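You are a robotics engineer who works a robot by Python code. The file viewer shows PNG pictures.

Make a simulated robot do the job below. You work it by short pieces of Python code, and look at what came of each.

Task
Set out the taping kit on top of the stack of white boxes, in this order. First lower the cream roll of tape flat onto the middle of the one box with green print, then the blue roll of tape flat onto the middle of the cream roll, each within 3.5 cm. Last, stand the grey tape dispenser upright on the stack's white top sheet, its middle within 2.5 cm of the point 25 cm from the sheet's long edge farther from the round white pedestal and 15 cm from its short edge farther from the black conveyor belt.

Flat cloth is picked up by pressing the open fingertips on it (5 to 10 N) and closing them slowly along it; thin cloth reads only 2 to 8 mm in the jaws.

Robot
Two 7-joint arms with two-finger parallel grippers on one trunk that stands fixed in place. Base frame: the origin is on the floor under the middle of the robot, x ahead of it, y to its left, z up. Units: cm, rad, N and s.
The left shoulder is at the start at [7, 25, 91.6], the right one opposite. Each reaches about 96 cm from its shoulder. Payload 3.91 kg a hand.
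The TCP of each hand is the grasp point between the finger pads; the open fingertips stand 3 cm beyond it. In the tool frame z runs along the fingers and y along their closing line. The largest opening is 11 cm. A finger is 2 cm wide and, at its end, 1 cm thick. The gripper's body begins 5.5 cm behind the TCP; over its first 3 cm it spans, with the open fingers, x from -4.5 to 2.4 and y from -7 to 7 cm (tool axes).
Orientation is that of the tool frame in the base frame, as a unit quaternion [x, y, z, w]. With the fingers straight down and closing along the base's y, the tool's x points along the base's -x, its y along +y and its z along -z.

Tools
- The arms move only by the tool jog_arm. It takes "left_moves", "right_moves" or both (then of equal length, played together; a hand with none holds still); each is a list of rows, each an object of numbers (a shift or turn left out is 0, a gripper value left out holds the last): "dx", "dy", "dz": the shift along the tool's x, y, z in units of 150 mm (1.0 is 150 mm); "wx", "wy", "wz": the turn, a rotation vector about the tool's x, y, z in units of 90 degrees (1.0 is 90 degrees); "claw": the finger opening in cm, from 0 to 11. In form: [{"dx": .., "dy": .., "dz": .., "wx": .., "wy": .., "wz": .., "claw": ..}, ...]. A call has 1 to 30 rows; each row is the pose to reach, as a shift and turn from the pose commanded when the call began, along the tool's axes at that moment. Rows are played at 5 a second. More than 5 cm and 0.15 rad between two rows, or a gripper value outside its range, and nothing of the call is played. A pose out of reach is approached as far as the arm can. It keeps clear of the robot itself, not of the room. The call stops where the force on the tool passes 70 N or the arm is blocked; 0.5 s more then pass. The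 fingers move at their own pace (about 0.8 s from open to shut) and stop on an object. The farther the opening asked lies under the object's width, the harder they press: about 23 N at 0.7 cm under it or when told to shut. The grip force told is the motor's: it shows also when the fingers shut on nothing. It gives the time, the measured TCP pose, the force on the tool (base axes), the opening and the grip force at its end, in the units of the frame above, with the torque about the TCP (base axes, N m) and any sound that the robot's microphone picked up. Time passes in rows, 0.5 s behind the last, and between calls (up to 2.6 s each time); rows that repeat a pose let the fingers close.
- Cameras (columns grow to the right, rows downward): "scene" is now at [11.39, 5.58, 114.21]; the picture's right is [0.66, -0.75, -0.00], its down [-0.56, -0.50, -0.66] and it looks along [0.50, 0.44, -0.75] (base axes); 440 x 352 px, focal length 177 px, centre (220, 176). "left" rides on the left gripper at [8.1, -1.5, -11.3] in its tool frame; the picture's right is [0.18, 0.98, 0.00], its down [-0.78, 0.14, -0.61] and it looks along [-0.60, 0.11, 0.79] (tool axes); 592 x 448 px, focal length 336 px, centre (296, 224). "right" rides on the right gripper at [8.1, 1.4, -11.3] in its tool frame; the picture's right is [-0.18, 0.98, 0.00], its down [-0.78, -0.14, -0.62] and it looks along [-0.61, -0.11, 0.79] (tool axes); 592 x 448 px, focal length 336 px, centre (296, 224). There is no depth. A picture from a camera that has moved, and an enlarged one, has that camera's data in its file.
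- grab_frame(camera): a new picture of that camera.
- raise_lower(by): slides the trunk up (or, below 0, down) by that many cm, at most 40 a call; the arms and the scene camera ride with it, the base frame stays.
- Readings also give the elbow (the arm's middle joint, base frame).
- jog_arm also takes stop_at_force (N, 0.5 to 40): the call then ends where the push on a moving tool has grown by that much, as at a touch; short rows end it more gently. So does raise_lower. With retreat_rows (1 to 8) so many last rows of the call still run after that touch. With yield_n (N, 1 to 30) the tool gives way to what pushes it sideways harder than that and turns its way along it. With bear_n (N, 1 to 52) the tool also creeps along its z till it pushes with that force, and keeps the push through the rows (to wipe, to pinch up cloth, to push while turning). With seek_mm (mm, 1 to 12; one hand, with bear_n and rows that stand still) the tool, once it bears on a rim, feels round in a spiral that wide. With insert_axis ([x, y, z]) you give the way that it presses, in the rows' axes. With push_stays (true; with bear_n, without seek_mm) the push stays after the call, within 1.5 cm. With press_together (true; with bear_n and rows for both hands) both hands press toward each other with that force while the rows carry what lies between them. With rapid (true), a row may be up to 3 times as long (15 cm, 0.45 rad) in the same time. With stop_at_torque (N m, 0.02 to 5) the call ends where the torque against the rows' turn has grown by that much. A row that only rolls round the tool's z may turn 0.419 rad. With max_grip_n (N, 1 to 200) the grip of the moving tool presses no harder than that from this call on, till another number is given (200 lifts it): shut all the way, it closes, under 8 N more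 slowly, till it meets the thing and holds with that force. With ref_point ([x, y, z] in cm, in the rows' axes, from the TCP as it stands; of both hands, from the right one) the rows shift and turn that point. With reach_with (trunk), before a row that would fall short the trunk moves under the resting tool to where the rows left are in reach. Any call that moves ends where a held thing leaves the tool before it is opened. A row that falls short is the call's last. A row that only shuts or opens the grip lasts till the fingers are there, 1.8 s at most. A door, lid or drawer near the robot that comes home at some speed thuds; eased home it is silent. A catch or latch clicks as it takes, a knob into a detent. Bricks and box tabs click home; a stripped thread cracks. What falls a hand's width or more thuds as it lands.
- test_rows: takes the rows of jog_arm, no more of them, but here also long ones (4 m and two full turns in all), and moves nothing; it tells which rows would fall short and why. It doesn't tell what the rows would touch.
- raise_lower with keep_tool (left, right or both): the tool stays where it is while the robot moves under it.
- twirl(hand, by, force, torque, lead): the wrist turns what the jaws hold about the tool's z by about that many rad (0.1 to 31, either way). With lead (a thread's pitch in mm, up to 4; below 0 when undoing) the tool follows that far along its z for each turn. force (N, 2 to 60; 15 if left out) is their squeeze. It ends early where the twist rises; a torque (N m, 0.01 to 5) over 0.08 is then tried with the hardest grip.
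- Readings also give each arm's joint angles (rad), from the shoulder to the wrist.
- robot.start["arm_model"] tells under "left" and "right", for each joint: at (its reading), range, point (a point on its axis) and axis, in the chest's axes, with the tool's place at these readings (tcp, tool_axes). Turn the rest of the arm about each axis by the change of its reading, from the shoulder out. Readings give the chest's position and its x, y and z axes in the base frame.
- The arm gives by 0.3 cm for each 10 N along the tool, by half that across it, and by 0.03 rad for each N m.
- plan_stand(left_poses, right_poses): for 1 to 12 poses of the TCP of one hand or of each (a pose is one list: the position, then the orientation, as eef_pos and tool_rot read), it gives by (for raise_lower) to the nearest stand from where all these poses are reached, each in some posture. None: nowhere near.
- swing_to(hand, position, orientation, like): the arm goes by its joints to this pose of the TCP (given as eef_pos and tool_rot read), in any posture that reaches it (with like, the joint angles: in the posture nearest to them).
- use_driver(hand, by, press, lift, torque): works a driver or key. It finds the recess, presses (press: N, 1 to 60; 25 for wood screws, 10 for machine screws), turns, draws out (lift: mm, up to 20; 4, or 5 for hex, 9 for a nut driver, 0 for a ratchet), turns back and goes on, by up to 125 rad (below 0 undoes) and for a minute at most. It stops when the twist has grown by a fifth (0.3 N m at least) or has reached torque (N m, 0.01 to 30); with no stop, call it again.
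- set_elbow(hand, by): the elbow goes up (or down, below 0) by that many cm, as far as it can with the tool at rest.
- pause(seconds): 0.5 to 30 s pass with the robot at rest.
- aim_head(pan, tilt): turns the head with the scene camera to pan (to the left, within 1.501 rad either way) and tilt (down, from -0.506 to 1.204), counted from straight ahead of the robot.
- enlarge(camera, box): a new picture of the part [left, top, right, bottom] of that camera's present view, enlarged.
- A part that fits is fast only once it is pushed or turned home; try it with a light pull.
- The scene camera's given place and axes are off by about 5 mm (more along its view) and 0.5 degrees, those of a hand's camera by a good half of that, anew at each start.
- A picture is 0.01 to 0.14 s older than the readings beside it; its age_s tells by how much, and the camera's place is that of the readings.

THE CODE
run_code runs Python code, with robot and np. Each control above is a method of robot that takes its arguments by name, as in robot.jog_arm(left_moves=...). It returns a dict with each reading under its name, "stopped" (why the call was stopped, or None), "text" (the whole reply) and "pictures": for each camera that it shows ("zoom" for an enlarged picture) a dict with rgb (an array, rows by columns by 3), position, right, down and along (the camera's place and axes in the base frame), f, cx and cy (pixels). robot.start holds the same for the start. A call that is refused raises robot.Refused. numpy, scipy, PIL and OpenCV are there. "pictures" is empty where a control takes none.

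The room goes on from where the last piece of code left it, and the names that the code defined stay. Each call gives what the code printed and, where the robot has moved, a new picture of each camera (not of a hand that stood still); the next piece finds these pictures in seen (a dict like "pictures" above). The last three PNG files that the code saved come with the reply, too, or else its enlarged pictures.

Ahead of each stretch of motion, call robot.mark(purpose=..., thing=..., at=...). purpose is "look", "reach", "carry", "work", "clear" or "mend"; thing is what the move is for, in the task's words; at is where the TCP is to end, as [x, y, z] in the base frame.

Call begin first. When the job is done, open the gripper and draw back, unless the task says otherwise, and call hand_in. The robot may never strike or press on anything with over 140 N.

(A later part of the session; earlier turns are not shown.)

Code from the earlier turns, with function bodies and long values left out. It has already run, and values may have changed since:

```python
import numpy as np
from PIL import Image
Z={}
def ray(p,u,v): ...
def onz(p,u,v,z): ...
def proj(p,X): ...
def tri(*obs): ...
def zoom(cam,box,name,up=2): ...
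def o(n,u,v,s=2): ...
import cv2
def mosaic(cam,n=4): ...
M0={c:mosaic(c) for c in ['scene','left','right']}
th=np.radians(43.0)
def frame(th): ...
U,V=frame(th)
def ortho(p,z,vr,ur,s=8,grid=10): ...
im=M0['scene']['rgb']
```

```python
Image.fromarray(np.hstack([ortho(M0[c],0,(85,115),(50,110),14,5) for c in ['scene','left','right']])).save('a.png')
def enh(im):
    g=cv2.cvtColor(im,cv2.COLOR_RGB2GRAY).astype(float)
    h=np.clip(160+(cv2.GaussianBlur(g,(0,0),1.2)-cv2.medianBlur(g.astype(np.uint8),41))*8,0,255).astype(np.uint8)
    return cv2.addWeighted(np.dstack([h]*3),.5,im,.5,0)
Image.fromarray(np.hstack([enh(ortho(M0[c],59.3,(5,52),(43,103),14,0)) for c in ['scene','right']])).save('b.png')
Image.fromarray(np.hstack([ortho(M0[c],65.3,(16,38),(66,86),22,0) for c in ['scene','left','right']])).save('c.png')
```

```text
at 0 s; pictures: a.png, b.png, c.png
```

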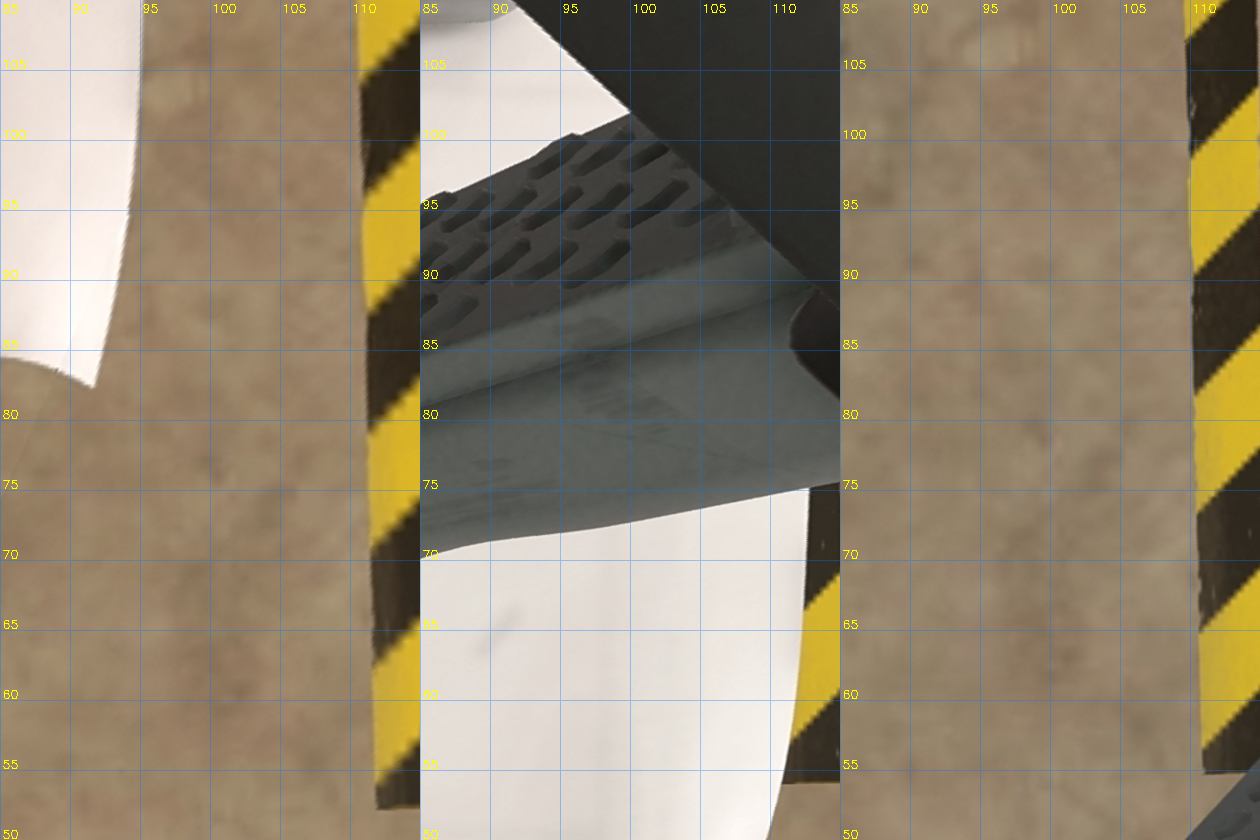

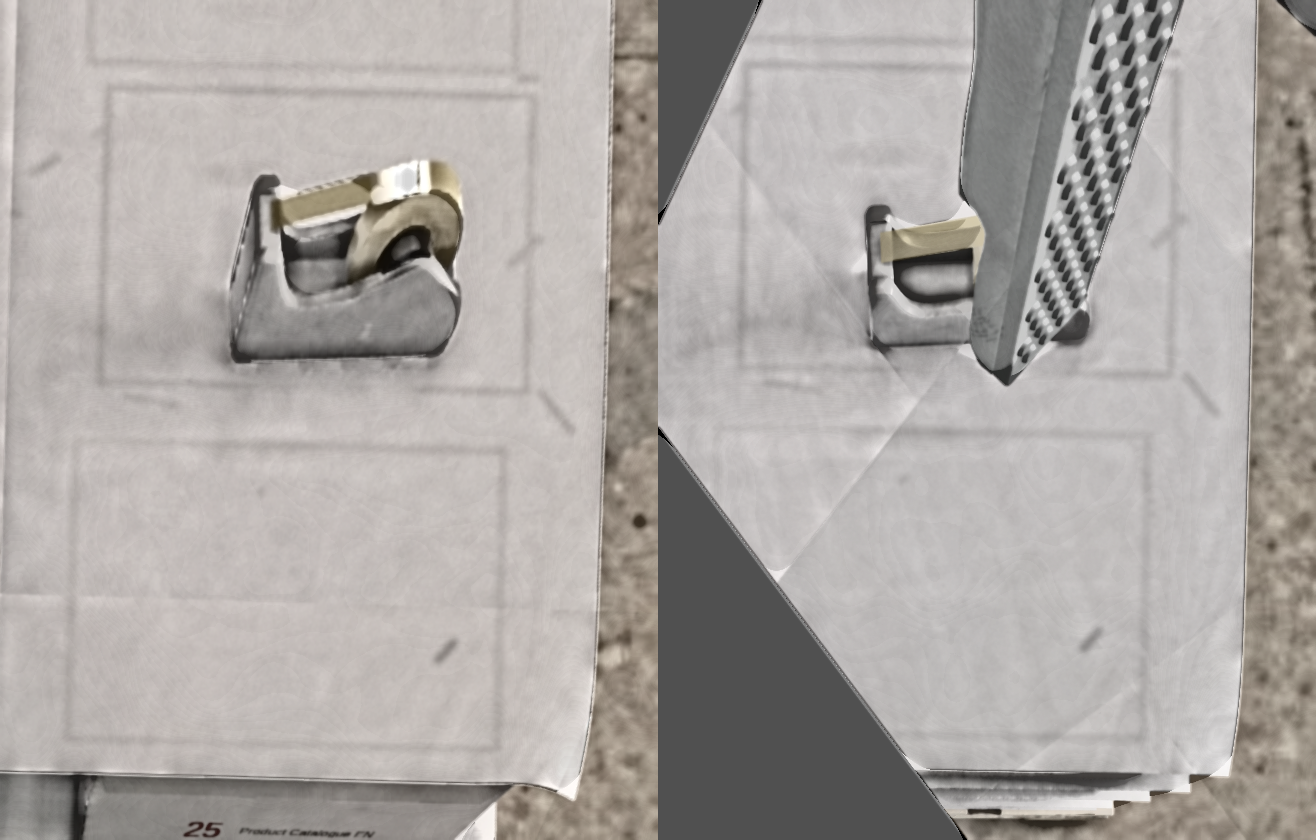

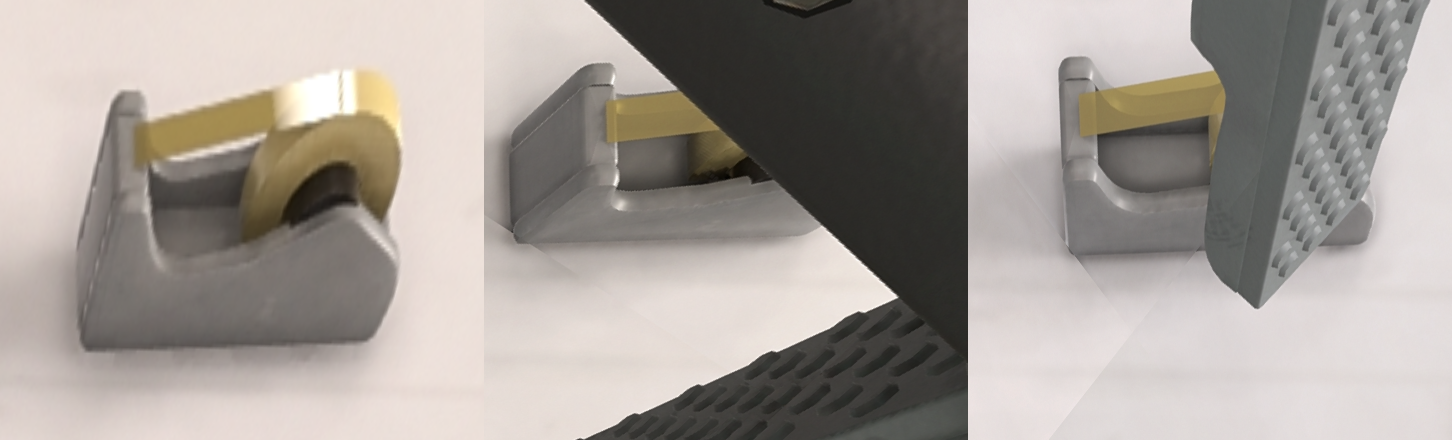

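```python
from scipy.optimize import least_squares
from scipy.spatial.transform import Rotation as R, Slerp
def W(u,v,z): return u*U+v*V+np.array([0,0,z])
def uvz(X): return np.array([X@U,X@V,X[2]])
def op(p,z,v0,u1,s,x,y): return proj(p,W(u1-y/s,v0+x/s,z))
A=lambda c,x,y:(c,op(M0[c],70.3,-35,125,18,x,y))
B=lambda c,x,y:(c,op(M0[c],81.5,-33,75,18,x%720,y))
Fl=lambda c,x,y:(c,op(M0[c],0,85,110,14,x%420,y))
Sh=lambda c,x,y:(c,op(M0[c],59.3,5,103,14,x%658,y))
D=lambda c,x,y:(c,op(M0[c],65.3,16,86,22,x%484,y))
s,l,r='scene','left','right'
obs={
'b2FL':('b',[A(s,140,546),A(l,130,526)]),
'b2t1':('b',[A(s,685,667),A(l,680,653)]),
'b2t2':('b',[A(s,682,826),A(l,675,817)]),
'b3t1':('b',[A(s,179,190),A(l,164,155)]),
'b3t2':('b',[A(s,176,348),A(l,162,319)]),
'b3FL':('b',[A(s,154,86),A(l,138,49)]),
'gFL':('g',[B(s,319,259),B(l,1038.5,262)]),
'gFR':('g',[B(s,388.5,257),B(l,1108,260)]),
'gNR':('g',[B(s,391,349),B(l,1111,353.5)]),
'gNL':('g',[B(s,321.5,351),B(l,1041.5,355.5)]),
't1':('g',[B(s,600,182),B(l,1319,184)]),
't2':('g',[B(s,604,343.5),B(l,1324,348)]),
't3':('g',[B(s,103.5,191),B(l,820.5,191)]),
'FL':('g',[B(s,73,89),B(l,789,87)]),
'FR':('g',[B(s,625,71),B(l,1345,71)]),
'f1':('f',[Fl(s,377,809),Fl(r,1204,773)]),
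'f2':('f',[Fl(s,364,195),Fl(r,1190,153)]),
'f3':('f',[Fl(s,369,433),Fl(r,1195,395)]),
'sm':('s',[Sh(s,446,650),Sh(r,1091,639),Fl(l,499,634)]),
's2':('s',[Sh(s,556,412),Sh(r,1202,394)]),
's3':('s',[Sh(s,503,451),Sh(r,1149,435)]),
's4':('s',[Sh(s,108,89),Sh(r,748,64)]),
's5':('s',[Sh(s,533,97),Sh(r,1179,69)]),
's6':('s',[Sh(s,497,748),Sh(r,1142,738)]),
'corner':(None,[Fl(s,95,388),Sh(r,1229,776),(l,np.array([88.,670]))]),
'd1':(None,[D(s,135,125),D(l,607,101),D(r,1079,94)]),
'd2':(None,[D(s,135,167),D(l,608,143),D(r,1080,137)]),
}
names=list(obs)
def adj(p,x):
    q=dict(p);Rm=R.from_rotvec(x[3:]).as_matrix()
    q['position']=p['position']+x[:3]
    for k in ['right','down','along']: q[k]=Rm@p[k]
    return q
X0=np.array([tri(*[(M0[c],*q) for c,q in obs[n][1]])[0] for n in names])
def res(x):
    cams={c:adj(M0[c],x[6*i:6*i+6]) for i,c in enumerate([s,l,r])}
    zs=dict(b=x[18],g=x[19],s=x[20],f=0)
    X=x[21:].reshape(-1,3);out=[]
    for i,(sp,sa) in enumerate([(.45,.4),(.25,.25),(.25,.25)]):
        out+=list(x[6*i:6*i+3]/sp)+list(x[6*i+3:6*i+6]/np.radians(sa))
    for n,Xn in zip(names,X):
        for c,q in obs[n][1]: out+=list((proj(cams[c],Xn)-q)/(1.0 if c==s else 1.8))
        if obs[n][0]: out.append((Xn[2]-zs[obs[n][0]])/.12)
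    out.append((x[19]-2*x[18]+x[20])/.15)
    return np.array(out)
sol=least_squares(res,np.r_[np.zeros(18),70.3,81.5,59.3,X0.ravel()])
x=sol.x;print(sol.cost,len(sol.fun));sd=np.sqrt(np.diag(np.linalg.inv(sol.jac.T@sol.jac)))
for i in range(3):print(x[6*i:6*i+3],np.degrees(x[6*i+3:6*i+6]))
print(x[18:21],sd[18:21])
C0={c:adj(M0[c],x[6*i:6*i+6]) for i,c in enumerate([s,l,r])}
for n,Xn in zip(names,x[21:].reshape(-1,3)):print(n,uvz(Xn))
XBA=x.copy()
```

```text
6.710169446267963 159
[ 0.09  0.33 -0.22] [ 0.53 -0.33  0.24]
[-0.15 -0.09  0.22] [-0.15 -0.09  0.13]
[ 0.13 -0.02 -0.14] [-0.13  0.05 -0.29]
[71.37 82.64 60.1 ] [0.34 0.31 0.39]
b2FL [ 94.59 -27.54  71.39]
b2t1 [87.85  2.45 71.37]
b2t2 [78.94  2.25 71.35]
b3t1 [114.81 -25.72  71.36]
b3t2 [105.9  -25.81  71.36]
b3FL [120.57 -27.14  71.38]
gFL [ 59.96 -15.27  82.65]
gFR [ 60.08 -11.51  82.64]
gNR [ 55.03 -11.33  82.63]
gNL [ 54.91 -15.09  82.64]
t1 [64.24 -0.08 82.62]
t2 [55.36  0.2  82.63]
t3 [ 63.76 -27.04  82.63]
FL [ 69.35 -28.75  82.65]
FR [70.34  1.28 82.65]
f1 [ 54.15 111.21  -0.  ]
f2 [ 98.34 110.46  -0.  ]
f3 [ 81.13 110.73   0.  ]
sm [56.98 35.93 60.14]
s2 [74.13 43.8  60.09]
s3 [71.29 40.06 60.09]
s4 [97.39 12.06 60.09]
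s5 [96.89 42.28 60.08]
s6 [50.04 39.49 60.13]
corner [47.5  46.31 58.3 ]
d1 [81.1  21.43 65.86]
d2 [79.19 21.47 65.86]
at 0 s; pictures: none, as the robot has not moved
```

```python
zb,zg,zs=XBA[18:21]
Lr=adj(Z['l_rolls'],XBA[6:12]); Sf=adj(Z['s_far'],XBA[0:6])
def pts(p,L,s=2): return [(p,a/s,b/s) for a,b in L]
def oA(c,L): return [(C0[c],*A(c,a,b)[1]) for a,b in L]
def fitroll(top_out,top_in,bot_in,bot_out,c0):
    def f(x):
        cx,cy,ro,ri,h=x;out=[]
        for L,rr,z in [(top_out,ro,zb+h),(top_in,ri,zb+h),(bot_in,ri,zb),(bot_out,ro,zb)]:
            for p,u,v in L: out.append(np.linalg.norm(onz(p,u,v,z)[:2]-[cx,cy])-rr)
        return out
    so=least_squares(f,[*c0,5.5,3.8,2.5]);print(so.x,uvz(np.r_[so.x[:2],0]),np.round(so.fun,2));return so.x
blue=fitroll(pts(Lr,[(330,471),(503,595),(290,762),(118,635),(430,715),(170,725)])+oA(s,[(543,511),(437,610),(648,604),(470,540)]),
  pts(Lr,[(325,523),(441,605),(297,720),(180,635)]),pts(Lr,[(285,665),(370,638),(215,646)]),pts(Lr,[(320,420),(420,445),(150,492)]),(60,62))
cream=fitroll(pts(Lr,[(880,195),(1042,320),(742,230),(985,440),(900,510),(990,225)])+oA(s,[(256,519),(148,618),(361,614),(180,550)]),
  pts(Lr,[(865,258),(968,345),(850,490),(760,290)]),pts(Lr,[(780,444),(870,402),(925,305)]),pts(Lr,[(835,148),(708,181),(640,237)]),(50,72))
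for nm,xx in [('blue',blue),('cream',cream)]: pass
print('box corners',[uvz(onz(C0[s],*B(s,a,b)[1],zg)) for a,b in [(73,89),(625,71),(633,457),(83,473)]])
print('near edge',[uvz(onz(C0[c],*Sh(c,a,b)[1],zs)) for c,a,b in [(s,10,771),(s,250,776),(s,480,782),(r,925,770),(r,1100,772)]])
print('right edge',[uvz(onz(C0[c],*Sh(c,a,b)[1],zs)) for c,a,b in [(s,613,10),(s,607,300),(s,600,600),(r,1256,10),(r,1250,350),(r,1244,600)]])
print('far corner',uvz(onz(Sf,713/2,186/2,zs)),uvz(onz(C0[l],1900+356,1100+332,zs)))
print('left edge',[uvz(onz(C0[l],*A(l,a,b)[1],zs)) for a,b in [(97,10),(76,860)]])
Image.fromarray(ortho(C0['scene'],zs,(-10,55),(40,100),14,5)).save('a.png')
Image.fromarray(ortho(C0['left'],zb+2.5,(-35,10),(65,105),18,5)).save('b.png')
```

```text
[59.59 62.25  5.53  3.78  2.52] [86.04 -4.89  0.  ] [ 0.06  0.02  0.07  0.04 -0.09 -0.03  0.04 -0.06 -0.03 -0.    0.    0.01
  0.02 -0.03  0.06 -0.03 -0.04  0.    0.01 -0.03]
[49.03 72.77  5.54  3.82  2.58] [ 85.49 -19.78   0.  ] [ 0.06  0.06  0.06 -0.19 -0.11  0.07  0.06 -0.02  0.01  0.01  0.02 -0.02
  0.12 -0.15  0.04  0.05 -0.06  0.03  0.07 -0.1 ]
box corners [array([ 69.37, -28.79,  82.64]), array([70.34,  1.25, 82.64]), array([49.13,  1.79, 82.64]), array([ 48.22, -27.93,  82.64])]
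near edge [array([48.38,  5.21, 60.1 ]), array([48.06, 22.13, 60.1 ]), array([47.67, 38.32, 60.1 ]), array([47.85, 24.23, 60.1 ]), array([47.65, 36.52, 60.1 ])]
right edge [array([103.02,  47.91,  60.1 ]), array([82.09, 47.39, 60.1 ]), array([60.63, 46.81, 60.1 ]), array([101.01,  47.7 ,  60.1 ]), array([77.2 , 47.18, 60.1 ]), array([59.67, 46.69, 60.1 ])]
far corner [170.14  49.65  60.1 ] [172.28 -32.2   60.1 ]
left edge [array([141.29, -33.04,  60.1 ]), array([ 83.25, -34.35,  60.1 ])]
at 0 s; pictures: a.png, b.png
```

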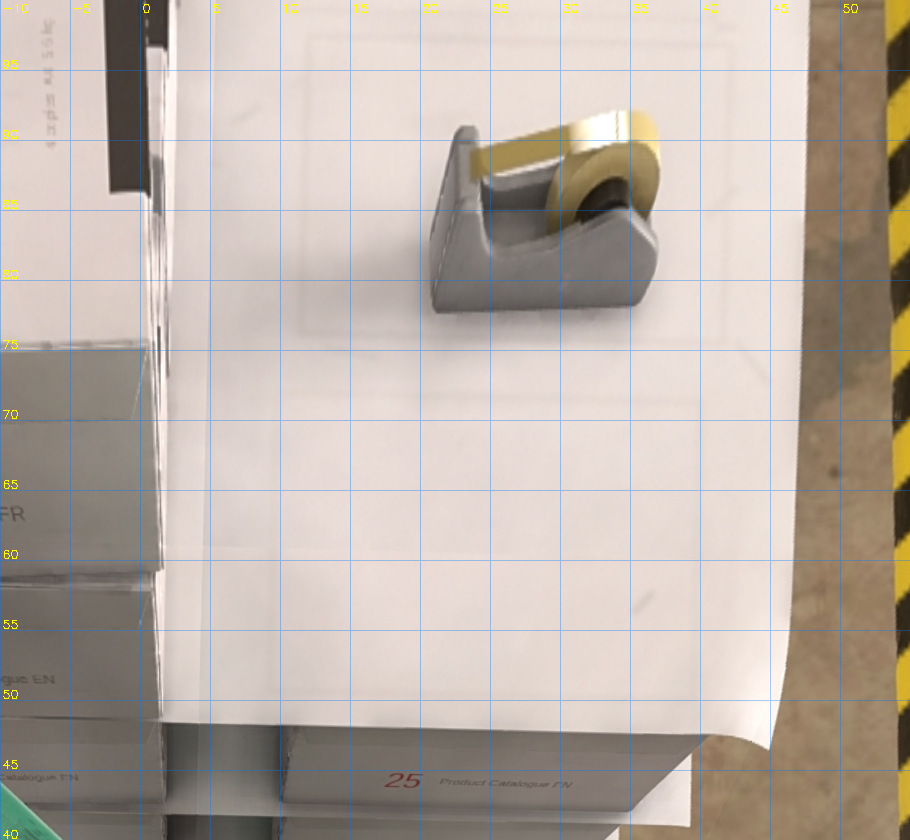

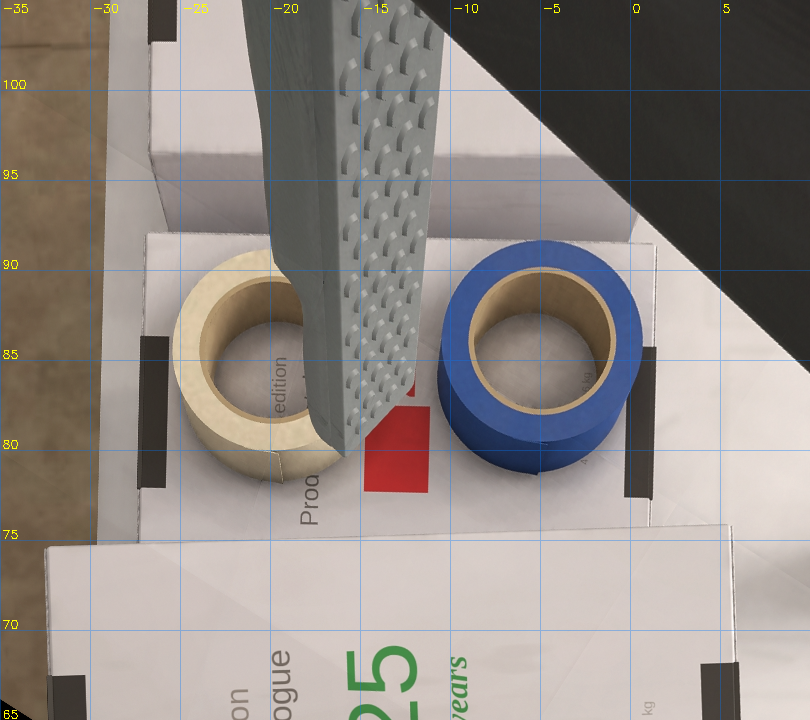

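```python
Sd=adj(Z['s_disp'],XBA[0:6]); Rd=adj(Z['r_disp'],XBA[12:18])
def onu(p,a,b,u):
    o_,d=ray(p,a,b);return uvz(o_+d*(u-o_@U)/(d@U))
print('base',uvz(onz(Sd,215/2,500/2,zs)),uvz(onz(Sd,640/2,485/2,zs)),uvz(onz(Sd,174/2,402/2,zs+.3)))
for n,a,b,u in [('front top',225,350,77.9),('dip',320,420,77.9),('mid',430,412,78),('hump',570,360,78.2),('rear',667,430,78.3),('front',197,480,78),('roll top',535,274,79.4),('roll r',628,330,79.4),('roll l',416,360,79.4)]:print(n,onu(Sd,a/2,b/2,u))
print('left cam base',[uvz(onz(C0[l],*D(l,a,b)[1],zs+.2)) for a,b in [(511,135),(512,232),(520,243),(800,235)]])
print('top front',[uvz(onz(C0[r],*D(r,a,b)[1],65.7)) for a,b in [(1075,57),(1075,180)]])
cur=robot.start
def pose(h,st=None):
    st=st or cur
    return np.array(st[h+'_eef_pos'],float),R.from_quat(st[h+'_tool_rot'])
DOWN=R.from_quat([0,1,0,0])
def yaw(deg): return R.from_euler('z',deg,degrees=True)*DOWN
def rows(p0,R0,path):
    out=[]
    for p,Rr,c in path:
        d=R0.inv().apply(np.array(p)-p0)/15;w=(R0.inv()*Rr).as_rotvec()/(np.pi/2)
        row=dict(dx=float(d[0]),dy=float(d[1]),dz=float(d[2]),wx=float(w[0]),wy=float(w[1]),wz=float(w[2]))
        if c is not None: row['claw']=float(c)
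        out.append(row)
    return out
G=W(59.27,-13.42,zg);print('G',G)
Dp=W(80.6,28.5,64);T=W(63,21.8,64);print(Dp,T)
p0,R0=pose('left')
for sg in [1,-1]:
  off=np.array([0,sg*4.66,0])
  cr=np.r_[cream[:2],74.8]+off;bl=np.r_[blue[:2],74.8]+off
  up=np.array([0,0,17])
  path=[(cr+up,DOWN,None),(cr,DOWN,None),(cr+up,DOWN,None),(G+off+[0,0,3.4],DOWN,None),(bl+up,DOWN,None),(bl,DOWN,None),(bl+up,DOWN,None),(G+off+[0,0,6],DOWN,None),(G+off+[0,0,12],DOWN,None),(Dp+[0,0,25],yaw(-46),None),(Dp,yaw(-46),None),(T,yaw(-46),None)]
  t=robot.test_rows(left_moves=rows(p0,R0,path));print(t)
```

```text
base [77.71 21.31 60.1 ] [78.07 35.22 60.1 ] [82.48 20.64 60.4 ]
front top [77.9  20.84 65.85]
dip [77.9  24.24 63.1 ]
mid [78.   27.71 63.26]
hump [78.2  31.76 65.02]
rear [78.3  35.6  62.15]
front [78.   20.69 60.7 ]
roll top [79.4  30.4  67.38]
roll r [79.4  33.83 65.24]
roll l [79.4  27.36 64.23]
left cam base [array([82.92, 20.7 , 60.3 ]), array([78.04, 20.76, 60.3 ]), array([77.49, 21.17, 60.3 ]), array([77.95, 35.28, 60.3 ])]
top front [array([82.87, 21.24, 65.7 ]), array([77.36, 21.21, 65.7 ])]
G [34.19 50.24 82.64]
[78.38 34.13 64.  ] [60.94 27.02 64.  ]
{'stopped': None, 'text': 'left hand would fall short: row 10, 11, 12 (row 10: joint 1, 2 at its end (1 is at the shoulder); short by 3.9 cm and 0.07 rad; another posture of the arm reaches the last pose; with reach_with the robot looks for a place from which the rows are in reach)', 'left hand would fall short': 'row 10, 11, 12 (row 10: joint 1, 2 at its end (1 is at the shoulder); short by 3.9 cm and 0.07 rad; another posture of the arm reaches the last pose; with reach_with the robot looks for a place from which the rows are in reach)', 'pictures': {}}
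{'stopped': None, 'text': 'left hand would fall short: row 10, 11, 12 (row 10: joint 1, 2 at its end (1 is at the shoulder); short by 4.1 cm and 0.07 rad; another posture of the arm reaches the last pose; with reach_with the robot looks for a place from which the rows are in reach)', 'left hand would fall short': 'row 10, 11, 12 (row 10: joint 1, 2 at its end (1 is at the shoulder); short by 4.1 cm and 0.07 rad; another posture of the arm reaches the last pose; with reach_with the robot looks for a place from which the rows are in reach)', 'pictures': {}}
at 0 s; pictures: scene
```

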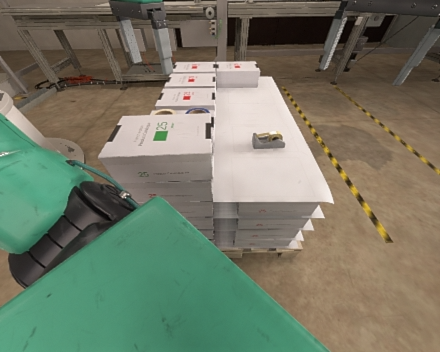

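```python
AM=robot.start['arm_model']
def fk(h,q,st=None,dz=0):
    st=st or cur
    m=AM[h];Rm=np.eye(3);t=np.zeros(3);ps=[]
    for i in range(7):
        p=np.array(m['point'][i]);a=np.array(m['axis'][i]);a=a/np.linalg.norm(a)
        ps.append(Rm@p+t)
        Ri=R.from_rotvec(a*(q[i]-m['at'][i])).as_matrix()
        t=Rm@(p-Ri@p)+t;Rm=Rm@Ri
    ps.append(Rm@np.array(m['tcp'])+t)
    C=np.array(st['chest axes']).T;c=np.array(st['chest position'])+[0,0,dz]
    return np.array(ps)@C.T+c,R.from_matrix(C@Rm@np.array(m['tool_axes']).T)
q0=np.array(cur['left_joint angles']);print(fk('left',q0)[0],fk('left',q0)[1].as_quat())
LIM=np.array(AM['left']['range'])
def ik(p,Rr,qi,el=None,w=0.02,dz=0,h='left'):
    def f(q):
        ps,Rt=fk(h,q,dz=dz)
        o_=[ps[-1]-p,30*(Rt.inv()*Rr).as_rotvec(),0.02*(q-qi)]
        if el is not None:o_.append(w*(ps[3]-el))
        return np.concatenate(o_)
    so=least_squares(f,np.clip(qi,LIM[:,0]+.051,LIM[:,1]-.051),bounds=(LIM[:,0]+.05,LIM[:,1]-.05))
    return so.x,np.linalg.norm(so.fun[:6])
rng=np.random.default_rng(0)
for nm,p,Rr in [('D',Dp,yaw(-46)),('Dup',Dp+[0,0,15],yaw(-46)),('T',T,yaw(-46))]:
    print(nm);L=[]
    for k in range(25):
        q,e=ik(p,Rr,rng.uniform(LIM[:,0],LIM[:,1]))
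        if e<.1:L.append((fk('left',q)[0][3],q))
    for e,q in sorted(L,key=lambda a:-a[0][2])[:8]:print(e,q)
q=q0
off=np.array([0,-4.66,0]);cr=np.r_[cream[:2],74.8]+off;bl=np.r_[blue[:2],74.8]+off
for p in [cr+up,cr,G+off+[0,0,3.4],bl,G+off+[0,0,6],G+off+[0,0,16]]:
    q,e=ik(p,DOWN,q);print(p,q,round(e,2),fk('left',q)[0][3])
```

```text
[[  7.    17.52  91.64]
 [  7.    25.08  91.63]
 [  4.47  35.07  97.79]
 [  0.34  58.25 113.09]
 [ 11.29  55.49 117.18]
 [ 34.    46.43 123.14]
 [ 34.    46.42 117.63]
 [ 34.03  46.43 104.13]] [-0.  1.  0.  0.]
D
[46.5  22.16 97.65] [ 1.76 -0.1   2.52  0.8   0.72  1.12  1.94]
[46.5  22.16 97.65] [ 1.76 -0.1   2.52  0.8   0.72  1.12  1.94]
[46.5  22.18 97.65] [ 1.76 -0.1   2.52  0.8  -2.43 -1.12 -1.2 ]
[44.41 38.26 97.26] [ 1.76  0.36 -2.52  0.8  -0.77  1.14  2.5 ]
[44.41 38.26 97.26] [ 1.76  0.36 -2.52  0.8  -0.77  1.14  2.5 ]
[46.22 17.08 89.99] [ 1.54 -0.25  1.81  0.8  -1.72 -1.37 -1.34]
[44.99 18.16 80.96] [ 1.27 -0.22  1.09  0.8   2.07  1.65  1.85]
[44.78 18.78 79.89] [ 1.24 -0.2   0.99  0.8   2.16  1.68  1.87]
Dup
[ 44.28  21.97 105.97] [ 1.98 -0.11  2.52  0.82  0.63  1.31  1.96]
[ 44.28  21.97 105.97] [ 1.98 -0.11  2.52  0.82  0.63  1.31  1.96]
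[ 44.38  21.44 105.58] [ 1.97 -0.12  2.47  0.82  0.68  1.32  1.95]
[ 45.35  17.47 100.37] [ 1.82 -0.24  1.98  0.82  1.16  1.49  1.82]
[42.28 42.32 99.6 ] [ 1.81  0.49 -1.98  0.82  1.93 -1.51 -0.53]
[42.47 43.13 96.23] [ 1.71  0.52 -1.69  0.82  1.69 -1.61 -0.5 ]
[45.87 16.43 96.05] [ 1.69 -0.27  1.64  0.82  1.46  1.62  1.79]
[45.93 16.4  95.4 ] [ 1.67 -0.27  1.59  0.82  1.5   1.64  1.79]
T
[32.6  47.12 70.09] [ 0.83  0.61 -0.68  1.67  0.98 -1.96 -0.14]
[32.6  47.12 70.09] [ 0.83  0.61 -0.68  1.67  0.98 -1.96 -0.14]
[32.6  47.12 70.09] [ 0.83  0.61 -0.68  1.67  0.98 -1.96 -0.14]
[49.03 68.11 91.8 ] [-0.21  2.06  0.1   1.33  2.07 -1.57 -0.17] 0.0 [ 12.83  60.24 109.93]
[49.03 68.11 74.8 ] [-0.37  1.91  0.04  1.46  1.94 -1.29 -0.1 ] 0.0 [ 13.67  62.75 103.52]
[34.19 45.58 86.04] [ 0.33  2.29 -0.34  2.26  2.16 -1.22  0.34] 0.0 [  0.49  55.65 116.69]
[59.59 57.59 74.8 ] [-0.73  2.33  0.12  1.38  2.35 -1.05 -0.06] 0.0 [ 26.87  54.08 110.84]
[34.19 45.58 88.64] [ 0.26  2.52 -0.36  2.23  2.37 -1.1   0.15] 0.0 [  0.68  49.1  123.07]
[34.19 45.58 98.64] [ 0.36  2.52 -0.22  2.07  2.47 -1.4   0.12] 0.0 [ -2.4   48.88 122.45]
at 0 s; pictures: none, as the robot has not moved
```

```python
def rot(a,t):
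    a=a/np.linalg.norm(a);K=np.array([[0,-a[2],a[1]],[a[2],0,-a[0]],[-a[1],a[0],0]])
    return np.eye(3)+np.sin(t)*K+(1-np.cos(t))*K@K
_m=AM['left'];_P=np.array(_m['point']);_A=np.array(_m['axis']);_A/=np.linalg.norm(_A,axis=1)[:,None];_at=np.array(_m['at']);_T=np.array(_m['tool_axes']).T;_tcp=np.array(_m['tcp'])
def ang(a,p,q):
    p=p-a*(a@p);q=q-a*(a@q);return np.arctan2(a@np.cross(p,q),p@q)
def sp2(a1,a2,p,q):
    c=a1@a2;al=(c*(a2@p)-a1@q)/(c*c-1);be=(c*(a1@q)-a2@p)/(c*c-1);n=np.cross(a1,a2)
    g=np.sqrt(max(0,(p@p-al*al-be*be-2*al*be*c)/(n@n)))
    return [(ang(a1,z,q),ang(a2,p,z)) for z in (al*a1+be*a2+g*n,al*a1+be*a2-g*n)]
def three(i,Rm):
    out=[]
    for t1,t2 in sp2(_A[i],_A[i+1],_A[i+2],Rm@_A[i+2]):
        Rr=(rot(_A[i],t1)@rot(_A[i+1],t2)).T@Rm
        out.append(np.array([t1,t2,ang(_A[i+2],_A[i+1],Rr@_A[i+1])]))
    return out
wrap=lambda a:(a+np.pi)%(2*np.pi)-np.pi
def aik(p,Rr,psi,dz=0,mg=0.05):
    C=np.array(cur['chest axes']).T;c=np.array(cur['chest position'])+[0,0,dz]
    pc=C.T@(p-c);Rt=C.T@Rr.as_matrix()@_T.T
    w=pc+Rt@(_P[5]-_tcp);S=_P[1];l1=np.linalg.norm(_P[3]-S);l2=np.linalg.norm(_P[5]-_P[3]);d=np.linalg.norm(w-S)
    if d>l1+l2-.05:return []
    n=(w-S)/d;a=(l1*l1-l2*l2+d*d)/(2*d);rr=np.sqrt(l1*l1-a*a)
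    e1=np.array([0,0,1.])-n*n[2];e1/=np.linalg.norm(e1);e2=np.cross(e1,n)
    E=S+a*n+rr*(np.cos(psi)*e1+np.sin(psi)*e2)
    def fr(a,b):
        a=a/np.linalg.norm(a);c_=np.cross(a,b);c_/=np.linalg.norm(c_);return np.c_[a,c_,np.cross(a,c_)]
    R3=fr(E-S,w-E)@fr(_P[3]-S,_P[5]-_P[3]).T
    t4=ang(_A[3],_P[5]-_P[3],R3.T@(w-E));out=[]
    for sh in three(0,R3):
        for wr in three(4,(R3@rot(_A[3],t4)).T@Rt):
            q=wrap(_at+np.r_[sh,t4,wr])
            if (q>LIM[:,0]+mg).all() and (q<LIM[:,1]-mg).all(): out.append((q,C@E+c))
    return out
for dz in [-10,0,10,20,30]:
  for nm,p,Rr in [('D',Dp,yaw(-46)),('T',T,yaw(-46))]:
    print(dz,nm)
    for psi in range(-90,121,15):
        L=aik(p,Rr,np.radians(psi),dz)
        if L:print('  ',psi,L[0][1],[a[0] for a in L])
```

```text
-10 D
   -90 [46.03 16.07 82.37] [array([ 1.59, -0.28,  1.57,  0.84, -1.58, -1.59, -1.37]), array([ 1.59, -0.28,  1.57,  0.84,  1.56,  1.59,  1.78])]
   -75 [45.9  16.54 85.95] [array([ 1.69, -0.26,  1.84,  0.84, -1.82, -1.48, -1.35]), array([ 1.69, -0.26,  1.84,  0.84,  1.32,  1.48,  1.79])]
   -60 [45.66 17.91 89.29] [array([ 1.79, -0.22,  2.1 ,  0.84, -2.06, -1.37, -1.31]), array([ 1.79, -0.22,  2.1 ,  0.84,  1.08,  1.37,  1.83])]
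   -45 [45.33 20.09 92.15] [array([ 1.87, -0.16,  2.36,  0.84, -2.31, -1.28, -1.25]), array([ 1.87, -0.16,  2.36,  0.84,  0.83,  1.28,  1.9 ])]
   45 [42.87 39.51 92.12] [array([ 1.9 ,  0.4 , -2.44,  0.84,  2.31, -1.29, -0.61]), array([ 1.9 ,  0.4 , -2.44,  0.84, -0.83,  1.29,  2.53])]
   60 [42.65 41.69 89.25] [array([ 1.81,  0.47, -2.16,  0.84,  2.06, -1.38, -0.55]), array([ 1.81,  0.47, -2.16,  0.84, -1.08,  1.38,  2.6 ])]
   75 [42.54 43.07 85.91] [array([ 1.71,  0.51, -1.87,  0.84,  1.82, -1.48, -0.51]), array([ 1.71,  0.51, -1.87,  0.84, -1.33,  1.48,  2.64])]
   90 [42.55 43.54 82.32] [array([ 1.59,  0.53, -1.57,  0.84,  1.58, -1.59, -0.49]), array([ 1.59,  0.53, -1.57,  0.84, -1.56,  1.59,  2.65])]
   105 [42.68 43.07 78.74] [array([ 1.47,  0.51, -1.27,  0.84,  1.34, -1.7 , -0.5 ]), array([ 1.47,  0.51, -1.27,  0.84, -1.8 ,  1.7 ,  2.64])]
   120 [42.91 41.7  75.41] [array([ 1.37,  0.47, -0.98,  0.84,  1.09, -1.8 , -0.54]), array([ 1.37,  0.47, -0.98,  0.84, -2.05,  1.8 ,  2.6 ])]
-10 T
   60 [34.91 49.93 96.06] [array([ 2.09,  0.71, -2.29,  1.7 ,  1.94, -1.19, -0.03]), array([-1.05,  2.43,  0.86,  1.7 ,  1.94, -1.19, -0.03])]
   75 [34.98 52.67 89.43] [array([ 1.87,  0.81, -1.95,  1.7 ,  1.76, -1.39,  0.03])]
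   90 [35.13 53.6  82.32] [array([ 1.6 ,  0.84, -1.57,  1.7 ,  1.59, -1.59,  0.05])]
   105 [35.34 52.66 75.21] [array([ 1.32,  0.81, -1.19,  1.7 ,  1.42, -1.79,  0.04])]
0 D
   -90 [45.92 16.74 87.15] [array([ 1.46, -0.26,  1.59,  0.8 , -1.52, -1.46, -1.35]), array([ 1.46, -0.26,  1.59,  0.8 ,  1.62,  1.46,  1.79])]
   -75 [46.27 17.24 90.53] [array([ 1.56, -0.25,  1.86,  0.8 , -1.76, -1.36, -1.34]), array([ 1.56, -0.25,  1.86,  0.8 ,  1.38,  1.36,  1.8 ])]
   -60 [46.48 18.6  93.68] [array([ 1.65, -0.21,  2.12,  0.8 , -2.01, -1.25, -1.31]), array([ 1.65, -0.21,  2.12,  0.8 ,  1.13,  1.25,  1.83])]
   -45 [46.54 20.72 96.39] [array([ 1.73, -0.14,  2.38,  0.8 , -2.27, -1.17, -1.25]), array([ 1.73, -0.14,  2.38,  0.8 ,  0.87,  1.17,  1.9 ])]
   45 [44.19 39.2  96.36] [array([ 1.74,  0.39, -2.41,  0.8 ,  2.27, -1.17, -0.61]), array([ 1.74,  0.39, -2.41,  0.8 , -0.87,  1.17,  2.53])]
   60 [43.61 41.23 93.65] [array([ 1.66,  0.46, -2.14,  0.8 ,  2.01, -1.26, -0.55]), array([ 1.66,  0.46, -2.14,  0.8 , -1.13,  1.26,  2.59])]
   75 [43.07 42.48 90.49] [array([ 1.55,  0.5 , -1.85,  0.8 ,  1.76, -1.36, -0.52]), array([ 1.55,  0.5 , -1.85,  0.8 , -1.38,  1.36,  2.63])]
   90 [42.61 42.87 87.1 ] [array([ 1.44,  0.51, -1.55,  0.8 ,  1.52, -1.46, -0.51]), array([ 1.44,  0.51, -1.55,  0.8 , -1.62,  1.46,  2.63])]
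   105 [42.26 42.37 83.72] [array([ 1.33,  0.49, -1.26,  0.8 ,  1.28, -1.57, -0.53]), array([ 1.33,  0.49, -1.26,  0.8 , -1.86,  1.57,  2.61])]
   120 [42.05 41.01 80.57] [array([ 1.23,  0.45, -0.97,  0.8 ,  1.04, -1.66, -0.57]), array([ 1.23,  0.45, -0.97,  0.8 , -2.1 ,  1.66,  2.57])]
0 T
   60 [ 37.35  49.73 100.35] [array([ 1.89,  0.7 , -2.27,  1.67,  1.79, -1.07,  0.02])]
   75 [36.22 52.4  93.87] [array([ 1.67,  0.8 , -1.94,  1.67,  1.61, -1.27,  0.05])]
   90 [35.08 53.27 86.93] [array([ 1.4 ,  0.83, -1.56,  1.67,  1.45, -1.47,  0.04])]
   105 [34.   52.29 79.99] [array([ 1.14,  0.79, -1.18,  1.67,  1.28, -1.67,  0.  ])]
   120 [33.07 49.53 73.53] [array([ 0.92,  0.69, -0.85,  1.67,  1.1 , -1.85, -0.07])]
10 D
   -90 [45.48 19.6  91.94] [array([ 1.33, -0.19,  1.6 ,  0.64, -1.49, -1.33, -1.27]), array([ 1.33, -0.19,  1.6 ,  0.64,  1.65,  1.33,  1.87])]
   -75 [46.1  20.04 94.52] [array([ 1.41, -0.17,  1.87,  0.64, -1.74, -1.25, -1.27]), array([ 1.41, -0.17,  1.87,  0.64,  1.41,  1.25,  1.87])]
   -60 [46.58 21.14 96.91] [array([ 1.48, -0.14,  2.13,  0.64, -1.99, -1.16, -1.24]), array([ 1.48, -0.14,  2.13,  0.64,  1.15,  1.16,  1.9 ])]
   -45 [46.91 22.83 98.97] [array([ 1.54, -0.09,  2.39,  0.64, -2.26, -1.09, -1.19]), array([ 1.54, -0.09,  2.39,  0.64,  0.88,  1.09,  1.95])]
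   45 [45.08 37.24 98.94] [array([ 1.54,  0.34, -2.37,  0.64,  2.26, -1.09, -0.66]), array([ 1.54,  0.34, -2.37,  0.64, -0.88,  1.09,  2.48])]
   60 [44.34 38.79 96.88] [array([ 1.47,  0.39, -2.1 ,  0.64,  1.99, -1.16, -0.61]), array([ 1.47,  0.39, -2.1 ,  0.64, -1.15,  1.16,  2.53])]
   75 [43.6  39.72 94.48] [array([ 1.39,  0.42, -1.82,  0.64,  1.73, -1.25, -0.59]), array([ 1.39,  0.42, -1.82,  0.64, -1.41,  1.25,  2.55])]
   90 [42.89 39.98 91.91] [array([ 1.3 ,  0.43, -1.53,  0.64,  1.48, -1.33, -0.58]), array([ 1.3 ,  0.43, -1.53,  0.64, -1.66,  1.33,  2.56])]
   105 [42.28 39.55 89.34] [array([ 1.22,  0.42, -1.25,  0.64,  1.24, -1.42, -0.6 ]), array([ 1.22,  0.42, -1.25,  0.64, -1.9 ,  1.42,  2.54])]
   120 [41.79 38.45 86.94] [array([ 1.14,  0.38, -0.97,  0.64,  1.  , -1.49, -0.64]), array([ 1.14,  0.38, -0.97,  0.64, -2.14,  1.49,  2.5 ])]
10 T
   60 [ 39.28  48.7  103.85] [array([ 1.68,  0.67, -2.24,  1.58,  1.67, -0.97,  0.05])]
   75 [37.15 51.19 97.94] [array([ 1.47,  0.76, -1.92,  1.58,  1.49, -1.16,  0.05])]
   90 [34.94 51.98 91.61] [array([ 1.23,  0.79, -1.55,  1.58,  1.32, -1.35,  0.02])]
   105 [32.79 51.01 85.28] [array([ 0.98,  0.75, -1.19,  1.58,  1.15, -1.53, -0.05])]
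   120 [30.85 48.34 79.38] [array([ 0.78,  0.66, -0.87,  1.58,  0.97, -1.7 , -0.14])]
20 D
20 T
   45 [ 42.81  43.03 111.08] [array([ 1.6 ,  0.5 , -2.48,  1.42,  1.8 , -0.7 ,  0.  ])]
   60 [ 40.39  46.67 106.77] [array([ 1.46,  0.61, -2.2 ,  1.42,  1.58, -0.87,  0.03])]
   75 [ 37.65  48.91 101.76] [array([ 1.28,  0.68, -1.89,  1.42,  1.4 , -1.05,  0.01])]
   90 [34.78 49.59 96.39] [array([ 1.07,  0.71, -1.55,  1.42,  1.23, -1.22, -0.04])]
   105 [31.96 48.68 91.01] [array([ 0.86,  0.68, -1.21,  1.42,  1.05, -1.38, -0.11])]
   120 [29.39 46.23 86.01] [array([ 0.68,  0.6 , -0.9 ,  1.42,  0.87, -1.52, -0.21]), array([ 0.68,  0.6 , -0.9 ,  1.42, -2.27,  1.52,  2.93])]
30 D
30 T
   -45 [ 43.97  12.57 112.61] [array([ 1.37, -0.35,  2.45,  1.17, -1.81, -0.63, -1.6 ]), array([ 1.37, -0.35,  2.45,  1.17,  1.34,  0.63,  1.55])]
   45 [ 42.93  40.28 112.55] [array([ 1.36,  0.42, -2.43,  1.17,  1.8 , -0.63, -0.08])]
   60 [ 40.46  43.3  109.24] [array([ 1.25,  0.51, -2.15,  1.17,  1.57, -0.78, -0.05])]
   75 [ 37.63  45.15 105.39] [array([ 1.1 ,  0.57, -1.86,  1.17,  1.37, -0.93, -0.08])]
   90 [ 34.66  45.7  101.27] [array([ 0.93,  0.59, -1.54,  1.17,  1.18, -1.08, -0.13])]
   105 [31.73 44.91 97.14] [array([ 0.77,  0.56, -1.23,  1.17,  1.  , -1.21, -0.2 ]), array([ 0.77,  0.56, -1.23,  1.17, -2.15,  1.21,  2.94])]
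   120 [29.05 42.85 93.3 ] [array([ 0.63,  0.5 , -0.94,  1.17,  0.81, -1.33, -0.3 ]), array([ 0.63,  0.5 , -0.94,  1.17, -2.33,  1.33,  2.84])]
at 0 s; pictures: none, as the robot has not moved
```

```python
from math import comb
def bez(ctrl,R0,R1,c0=None,c1=None,step=4.0,n=None,rot_end=1.0):
    ctrl=np.array(ctrl,float);k=len(ctrl)-1;t=np.linspace(0,1,400)
    Pp=sum(comb(k,i)*((1-t)**(k-i)*t**i)[:,None]*ctrl[i] for i in range(k+1))
    sL=np.r_[0,np.cumsum(np.linalg.norm(np.diff(Pp,axis=0),axis=1))];L=sL[-1]
    angv=(R0.inv()*R1).magnitude()
    n=n or max(3,int(np.ceil(L*1.5/step)),int(np.ceil(angv*1.5/.13/rot_end)))
    sl=Slerp([0,1],R.concatenate([R0,R1]));out=[]
    for i in range(1,n+1):
        a=i/n;e=3*a*a-2*a**3
        p=np.array([np.interp(e*L,sL,Pp[:,j]) for j in range(3)])
        out.append((p,sl(min(1,e/rot_end)),None if c1 is None else c0+(c1-c0)*min(1,a*1.5)))
    return out
def show(st):
    for k in ['stopped','t','left_eef_pos','left_tool_rot','left_contact_force','left_torque','left_grip_width','left_finger_force','left_joint angles','left_elbow','chest position']:print(k,st.get(k))
    print({k:v for k,v in st.items() if k not in robot.start})
CMD=[p0.copy(),R0]
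def go(path,**kw):
    global cur
    cur=robot.jog_arm(left_moves=rows(CMD[0],CMD[1],path),**kw);show(cur)
    if cur['stopped']: CMD[:]=pose('left')
    else: CMD[:]=[np.array(path[-1][0]),path[-1][1]]
    return cur
off=np.array([0,4.67,0]);cr=np.r_[cream[:2],zb+3.45]+off
pre=cr+[0,0,7]
path=bez([CMD[0],[46,71,99],pre+[0,0,7],pre],CMD[1],DOWN,11,5)
print(len(path),robot.test_rows(left_moves=rows(*CMD,path+[(cr,DOWN,None)]))['text'])
robot.mark(purpose='reach',thing='cream roll of tape',at=[float(a) for a in cr])
go(path);
```

```text
17 every row is in reach
stopped None
t 4.5
left_eef_pos [48.97, 77.41, 82.07]
left_tool_rot [0.0, 1.0, -0.001, 0.001]
left_contact_force [-1.0, 0.1, -0.2]
left_torque [-0.01, -0.01, 0.02]
left_grip_width 5.14
left_finger_force 0.1
left_joint angles [-0.41, 1.955, 0.122, 1.119, 2.026, -1.45, -0.377]
left_elbow [15.01, 61.86, 104.64]
chest position [0.25, 0.24, 91.51]
{"left joints allow a turn about the tool's z of": [2.618, -3.665]}
at 4 s; pictures: scene, left
```

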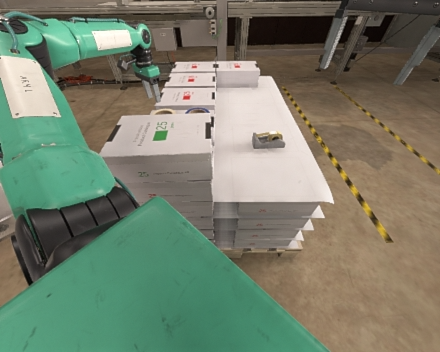

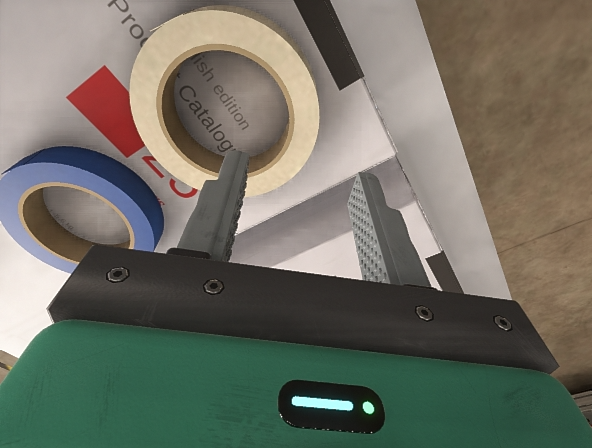

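```python
M1=mosaic('left',2)
def circ(im,p,c,rr,z,col):
    t=np.linspace(0,2*np.pi,90);q=proj(p,np.c_[c[0]+rr*np.cos(t),c[1]+rr*np.sin(t),np.full(90,z)])
    for a in q: cv2.circle(im,(int(a[0]),int(a[1])),1,col,-1)
C1=adj(M1,XBA[6:12]);im=C1['rgb'].copy()
for c in [cream,blue]:
    circ(im,C1,c,5.53,zb+2.53,(255,0,0));circ(im,C1,c,3.8,zb+2.53,(255,0,0));circ(im,C1,c,3.8,zb,(0,255,0))
Image.fromarray(im).save('a.png')
```

```text
at 4 s; pictures: a.png
```

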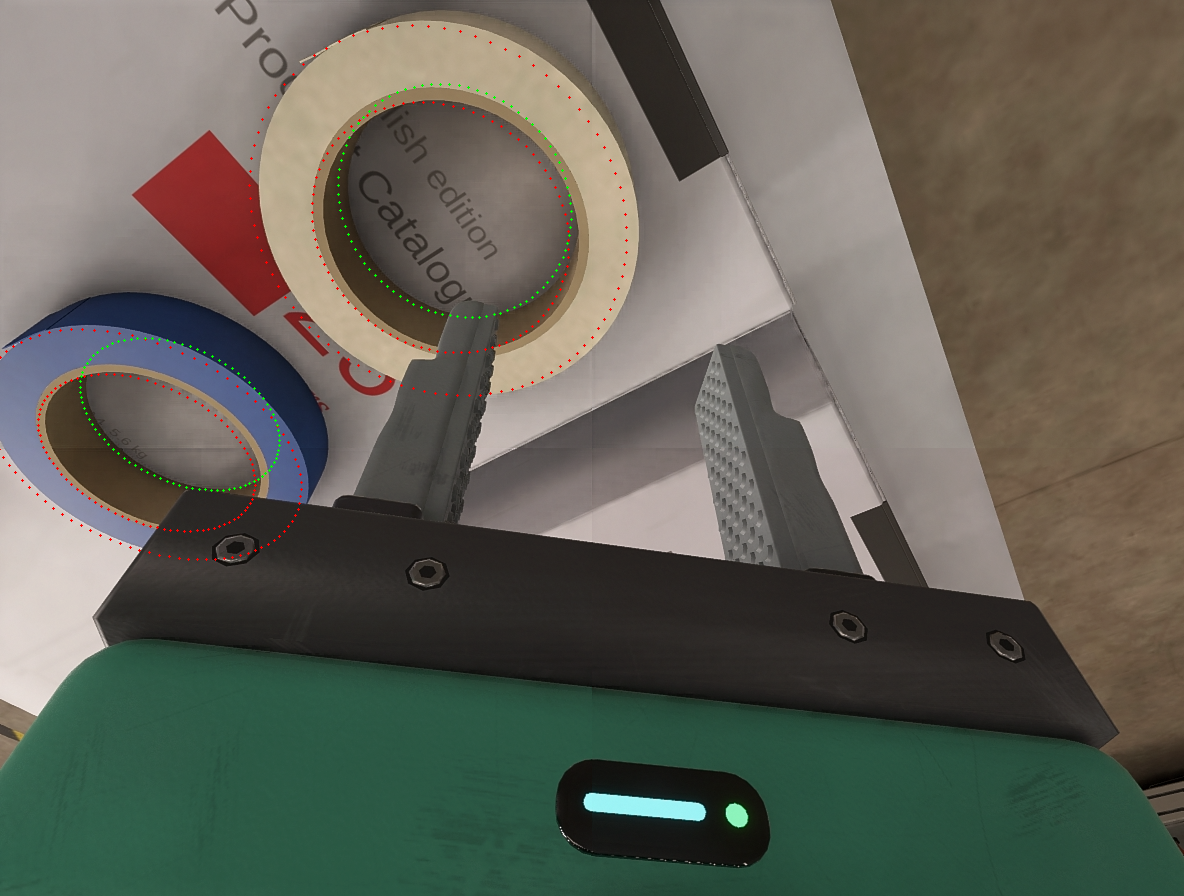

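```python
VIEW={s:(M0[s],s,R.identity()),l:(M0[l],l,R.identity()),r:(M0[r],r,R.identity()),'l1':(M1,l,R.identity())}
def LR(a,b): return (l,proj(M0[l],onz(Z['l_rolls'],a/2,b/2,71)))
L1=lambda a,b:('l1',np.array([a,b],float))
obs['r1']=('b',[LR(525,254),L1(210,130)])
obs['r2']=('b',[LR(392,316),L1(132,194)])
obs['r3']=('b',[LR(462,446),L1(254,316)])
obs['r4']=('b',[LR(1052,304),L1(680,181)])
obs['b3t2'][1].append(L1(851,516))
def cam_of(v,x):
    p,c,Rr=VIEW[v];i=[s,l,r].index(c);e=x[6*i:6*i+6]
    return adj(p,np.r_[Rr.apply(e[:3]),Rr.apply(e[3:])])
def BA(extra=None):
    global XBA,zb,zg,zs,PT,CV
    names=list(obs);vs=list(VIEW)
    X0=np.array([tri(*[(VIEW[c][0],*q) for c,q in obs[n][1]])[0] for n in names]);N=21+X0.size
    def cams_(x): return {v:adj(cam_of(v,x),x[N+6*j:N+6*j+6]) for j,v in enumerate(vs)}
    def res(x):
        cams=cams_(x)
        zz=dict(b=x[18],g=x[19],s=x[20],f=0);X=x[21:N].reshape(-1,3);out=[]
        for i,(sp,sa) in enumerate([(.45,.4),(.25,.25),(.25,.25)]):
            out+=list(x[6*i:6*i+3]/sp)+list(x[6*i+3:6*i+6]/np.radians(sa))
        out+=list((x[N:].reshape(-1,6)/[.05,.05,.05,.001,.001,.001]).ravel())
        for n,Xn in zip(names,X):
            for c,q in obs[n][1]: out+=list((proj(cams[c],Xn)-q)/(cams[c]['f']/720))
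            if obs[n][0]: out.append((Xn[2]-zz[obs[n][0]])/.12)
        out.append((x[19]-2*x[18]+x[20])/.15)
        if extra: out+=extra(x)
        return np.array(out)
    sol=least_squares(res,np.r_[np.zeros(18),71,82,60,X0.ravel(),np.zeros(6*len(vs))]);x=XBA=sol.x
    sd=np.sqrt(np.diag(np.linalg.inv(sol.jac.T@sol.jac)));print('cost',sol.cost,x[18:21],sd[18:21])
    for i in range(3):print(x[6*i:6*i+3],np.degrees(x[6*i+3:6*i+6]))
    zb,zg,zs=x[18:21];PT=dict(zip(names,x[21:N].reshape(-1,3)));CV=cams_(x)
BA()
C1=CV['l1'];C0={c:CV[c] for c in [s,l,r]}
def pL(L): return [(C0[l],*LR(a,b)[1]) for a,b in L]
cream=fitroll(pts(C1,[(420,21),(639,230),(259,185),(500,393),(575,358),(330,340)],1)+pL([(880,195),(1042,320),(742,230),(990,225)]),
  pts(C1,[(435,100),(579,235),(323,205),(520,342)],1)+pL([(865,258),(968,345)]),pts(C1,[(348,185),(520,307),(400,287)],1)+pL([(780,444),(925,305)]),pL([(835,148),(708,181),(640,237)])+pts(C1,[(445,10)],1),(50,72))
blue=fitroll(pL([(330,471),(503,595),(290,762),(118,635)])+pts(C1,[(85,326),(309,490),(100,533)],1),
  pL([(325,523),(441,605),(297,720),(180,635)])+pts(C1,[(110,372),(45,423),(261,480)],1),pL([(285,665),(370,638),(215,646)]),pL([(320,420),(420,445),(150,492)])+pts(C1,[(130,293),(328,440)],1),(60,62))
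bc=np.array([onz(C0[s],*B(s,a,b)[1],zg) for a,b in [(73,89),(625,71),(633,457),(83,473)]]);G=bc.mean(0);print(G)
```

```text
cost 7.6450349130840705 [71.23 82.55 59.93] [0.22 0.23 0.26]
[ 0.07  0.24 -0.24] [ 0.56 -0.29  0.36]
[-0.19 -0.08  0.26] [-0.09 -0.02  0.25]
[ 0.16  0.   -0.16] [-0.09  0.1  -0.18]
[48.95 73.06  5.61  3.81  2.52] [ 85.63 -20.05   0.  ] [ 0.    0.04 -0.02  0.01 -0.12  0.06 -0.   -0.01  0.02 -0.01  0.01  0.03
 -0.02  0.13  0.02 -0.02 -0.03  0.   -0.05  0.02 -0.09  0.02  0.08 -0.08
  0.01]
[59.56 62.46  5.59  3.79  2.54] [86.16 -5.06  0.  ] [ 0.04 -0.03 -0.01  0.01  0.    0.04  0.08  0.03  0.   -0.01 -0.01  0.03
  0.    0.02  0.03 -0.04 -0.05 -0.02 -0.02 -0.05 -0.02 -0.01]
[34.1  50.33 82.55]
at 4 s; pictures: none, as the robot has not moved
```

```python
off=np.array([0,4.7,0]);cr=np.r_[cream[:2],zb+3.45]+off
robot.mark(purpose='reach',thing='cream roll of tape',at=[float(a) for a in cr])
path=bez([CMD[0],cr],DOWN,DOWN,n=6)+[(cr,DOWN,0)]
go(path);
```

```text
stopped None
t 6.6
left_eef_pos [48.83, 77.87, 74.89]
left_tool_rot [0.001, 1.0, -0.002, 0.0]
left_contact_force [0.7, 0.3, 0.1]
left_torque [-0.01, 0.01, 0.03]
left_grip_width 1.56
left_finger_force 23.1
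left_joint angles [-0.527, 1.901, 0.143, 1.141, 2.011, -1.335, -0.372]
left_elbow [15.13, 62.75, 101.92]
chest position [0.26, 0.25, 91.51]
{"left joints allow a turn about the tool's z of": [2.618, -3.665]}
at 7 s; pictures: scene, left
```

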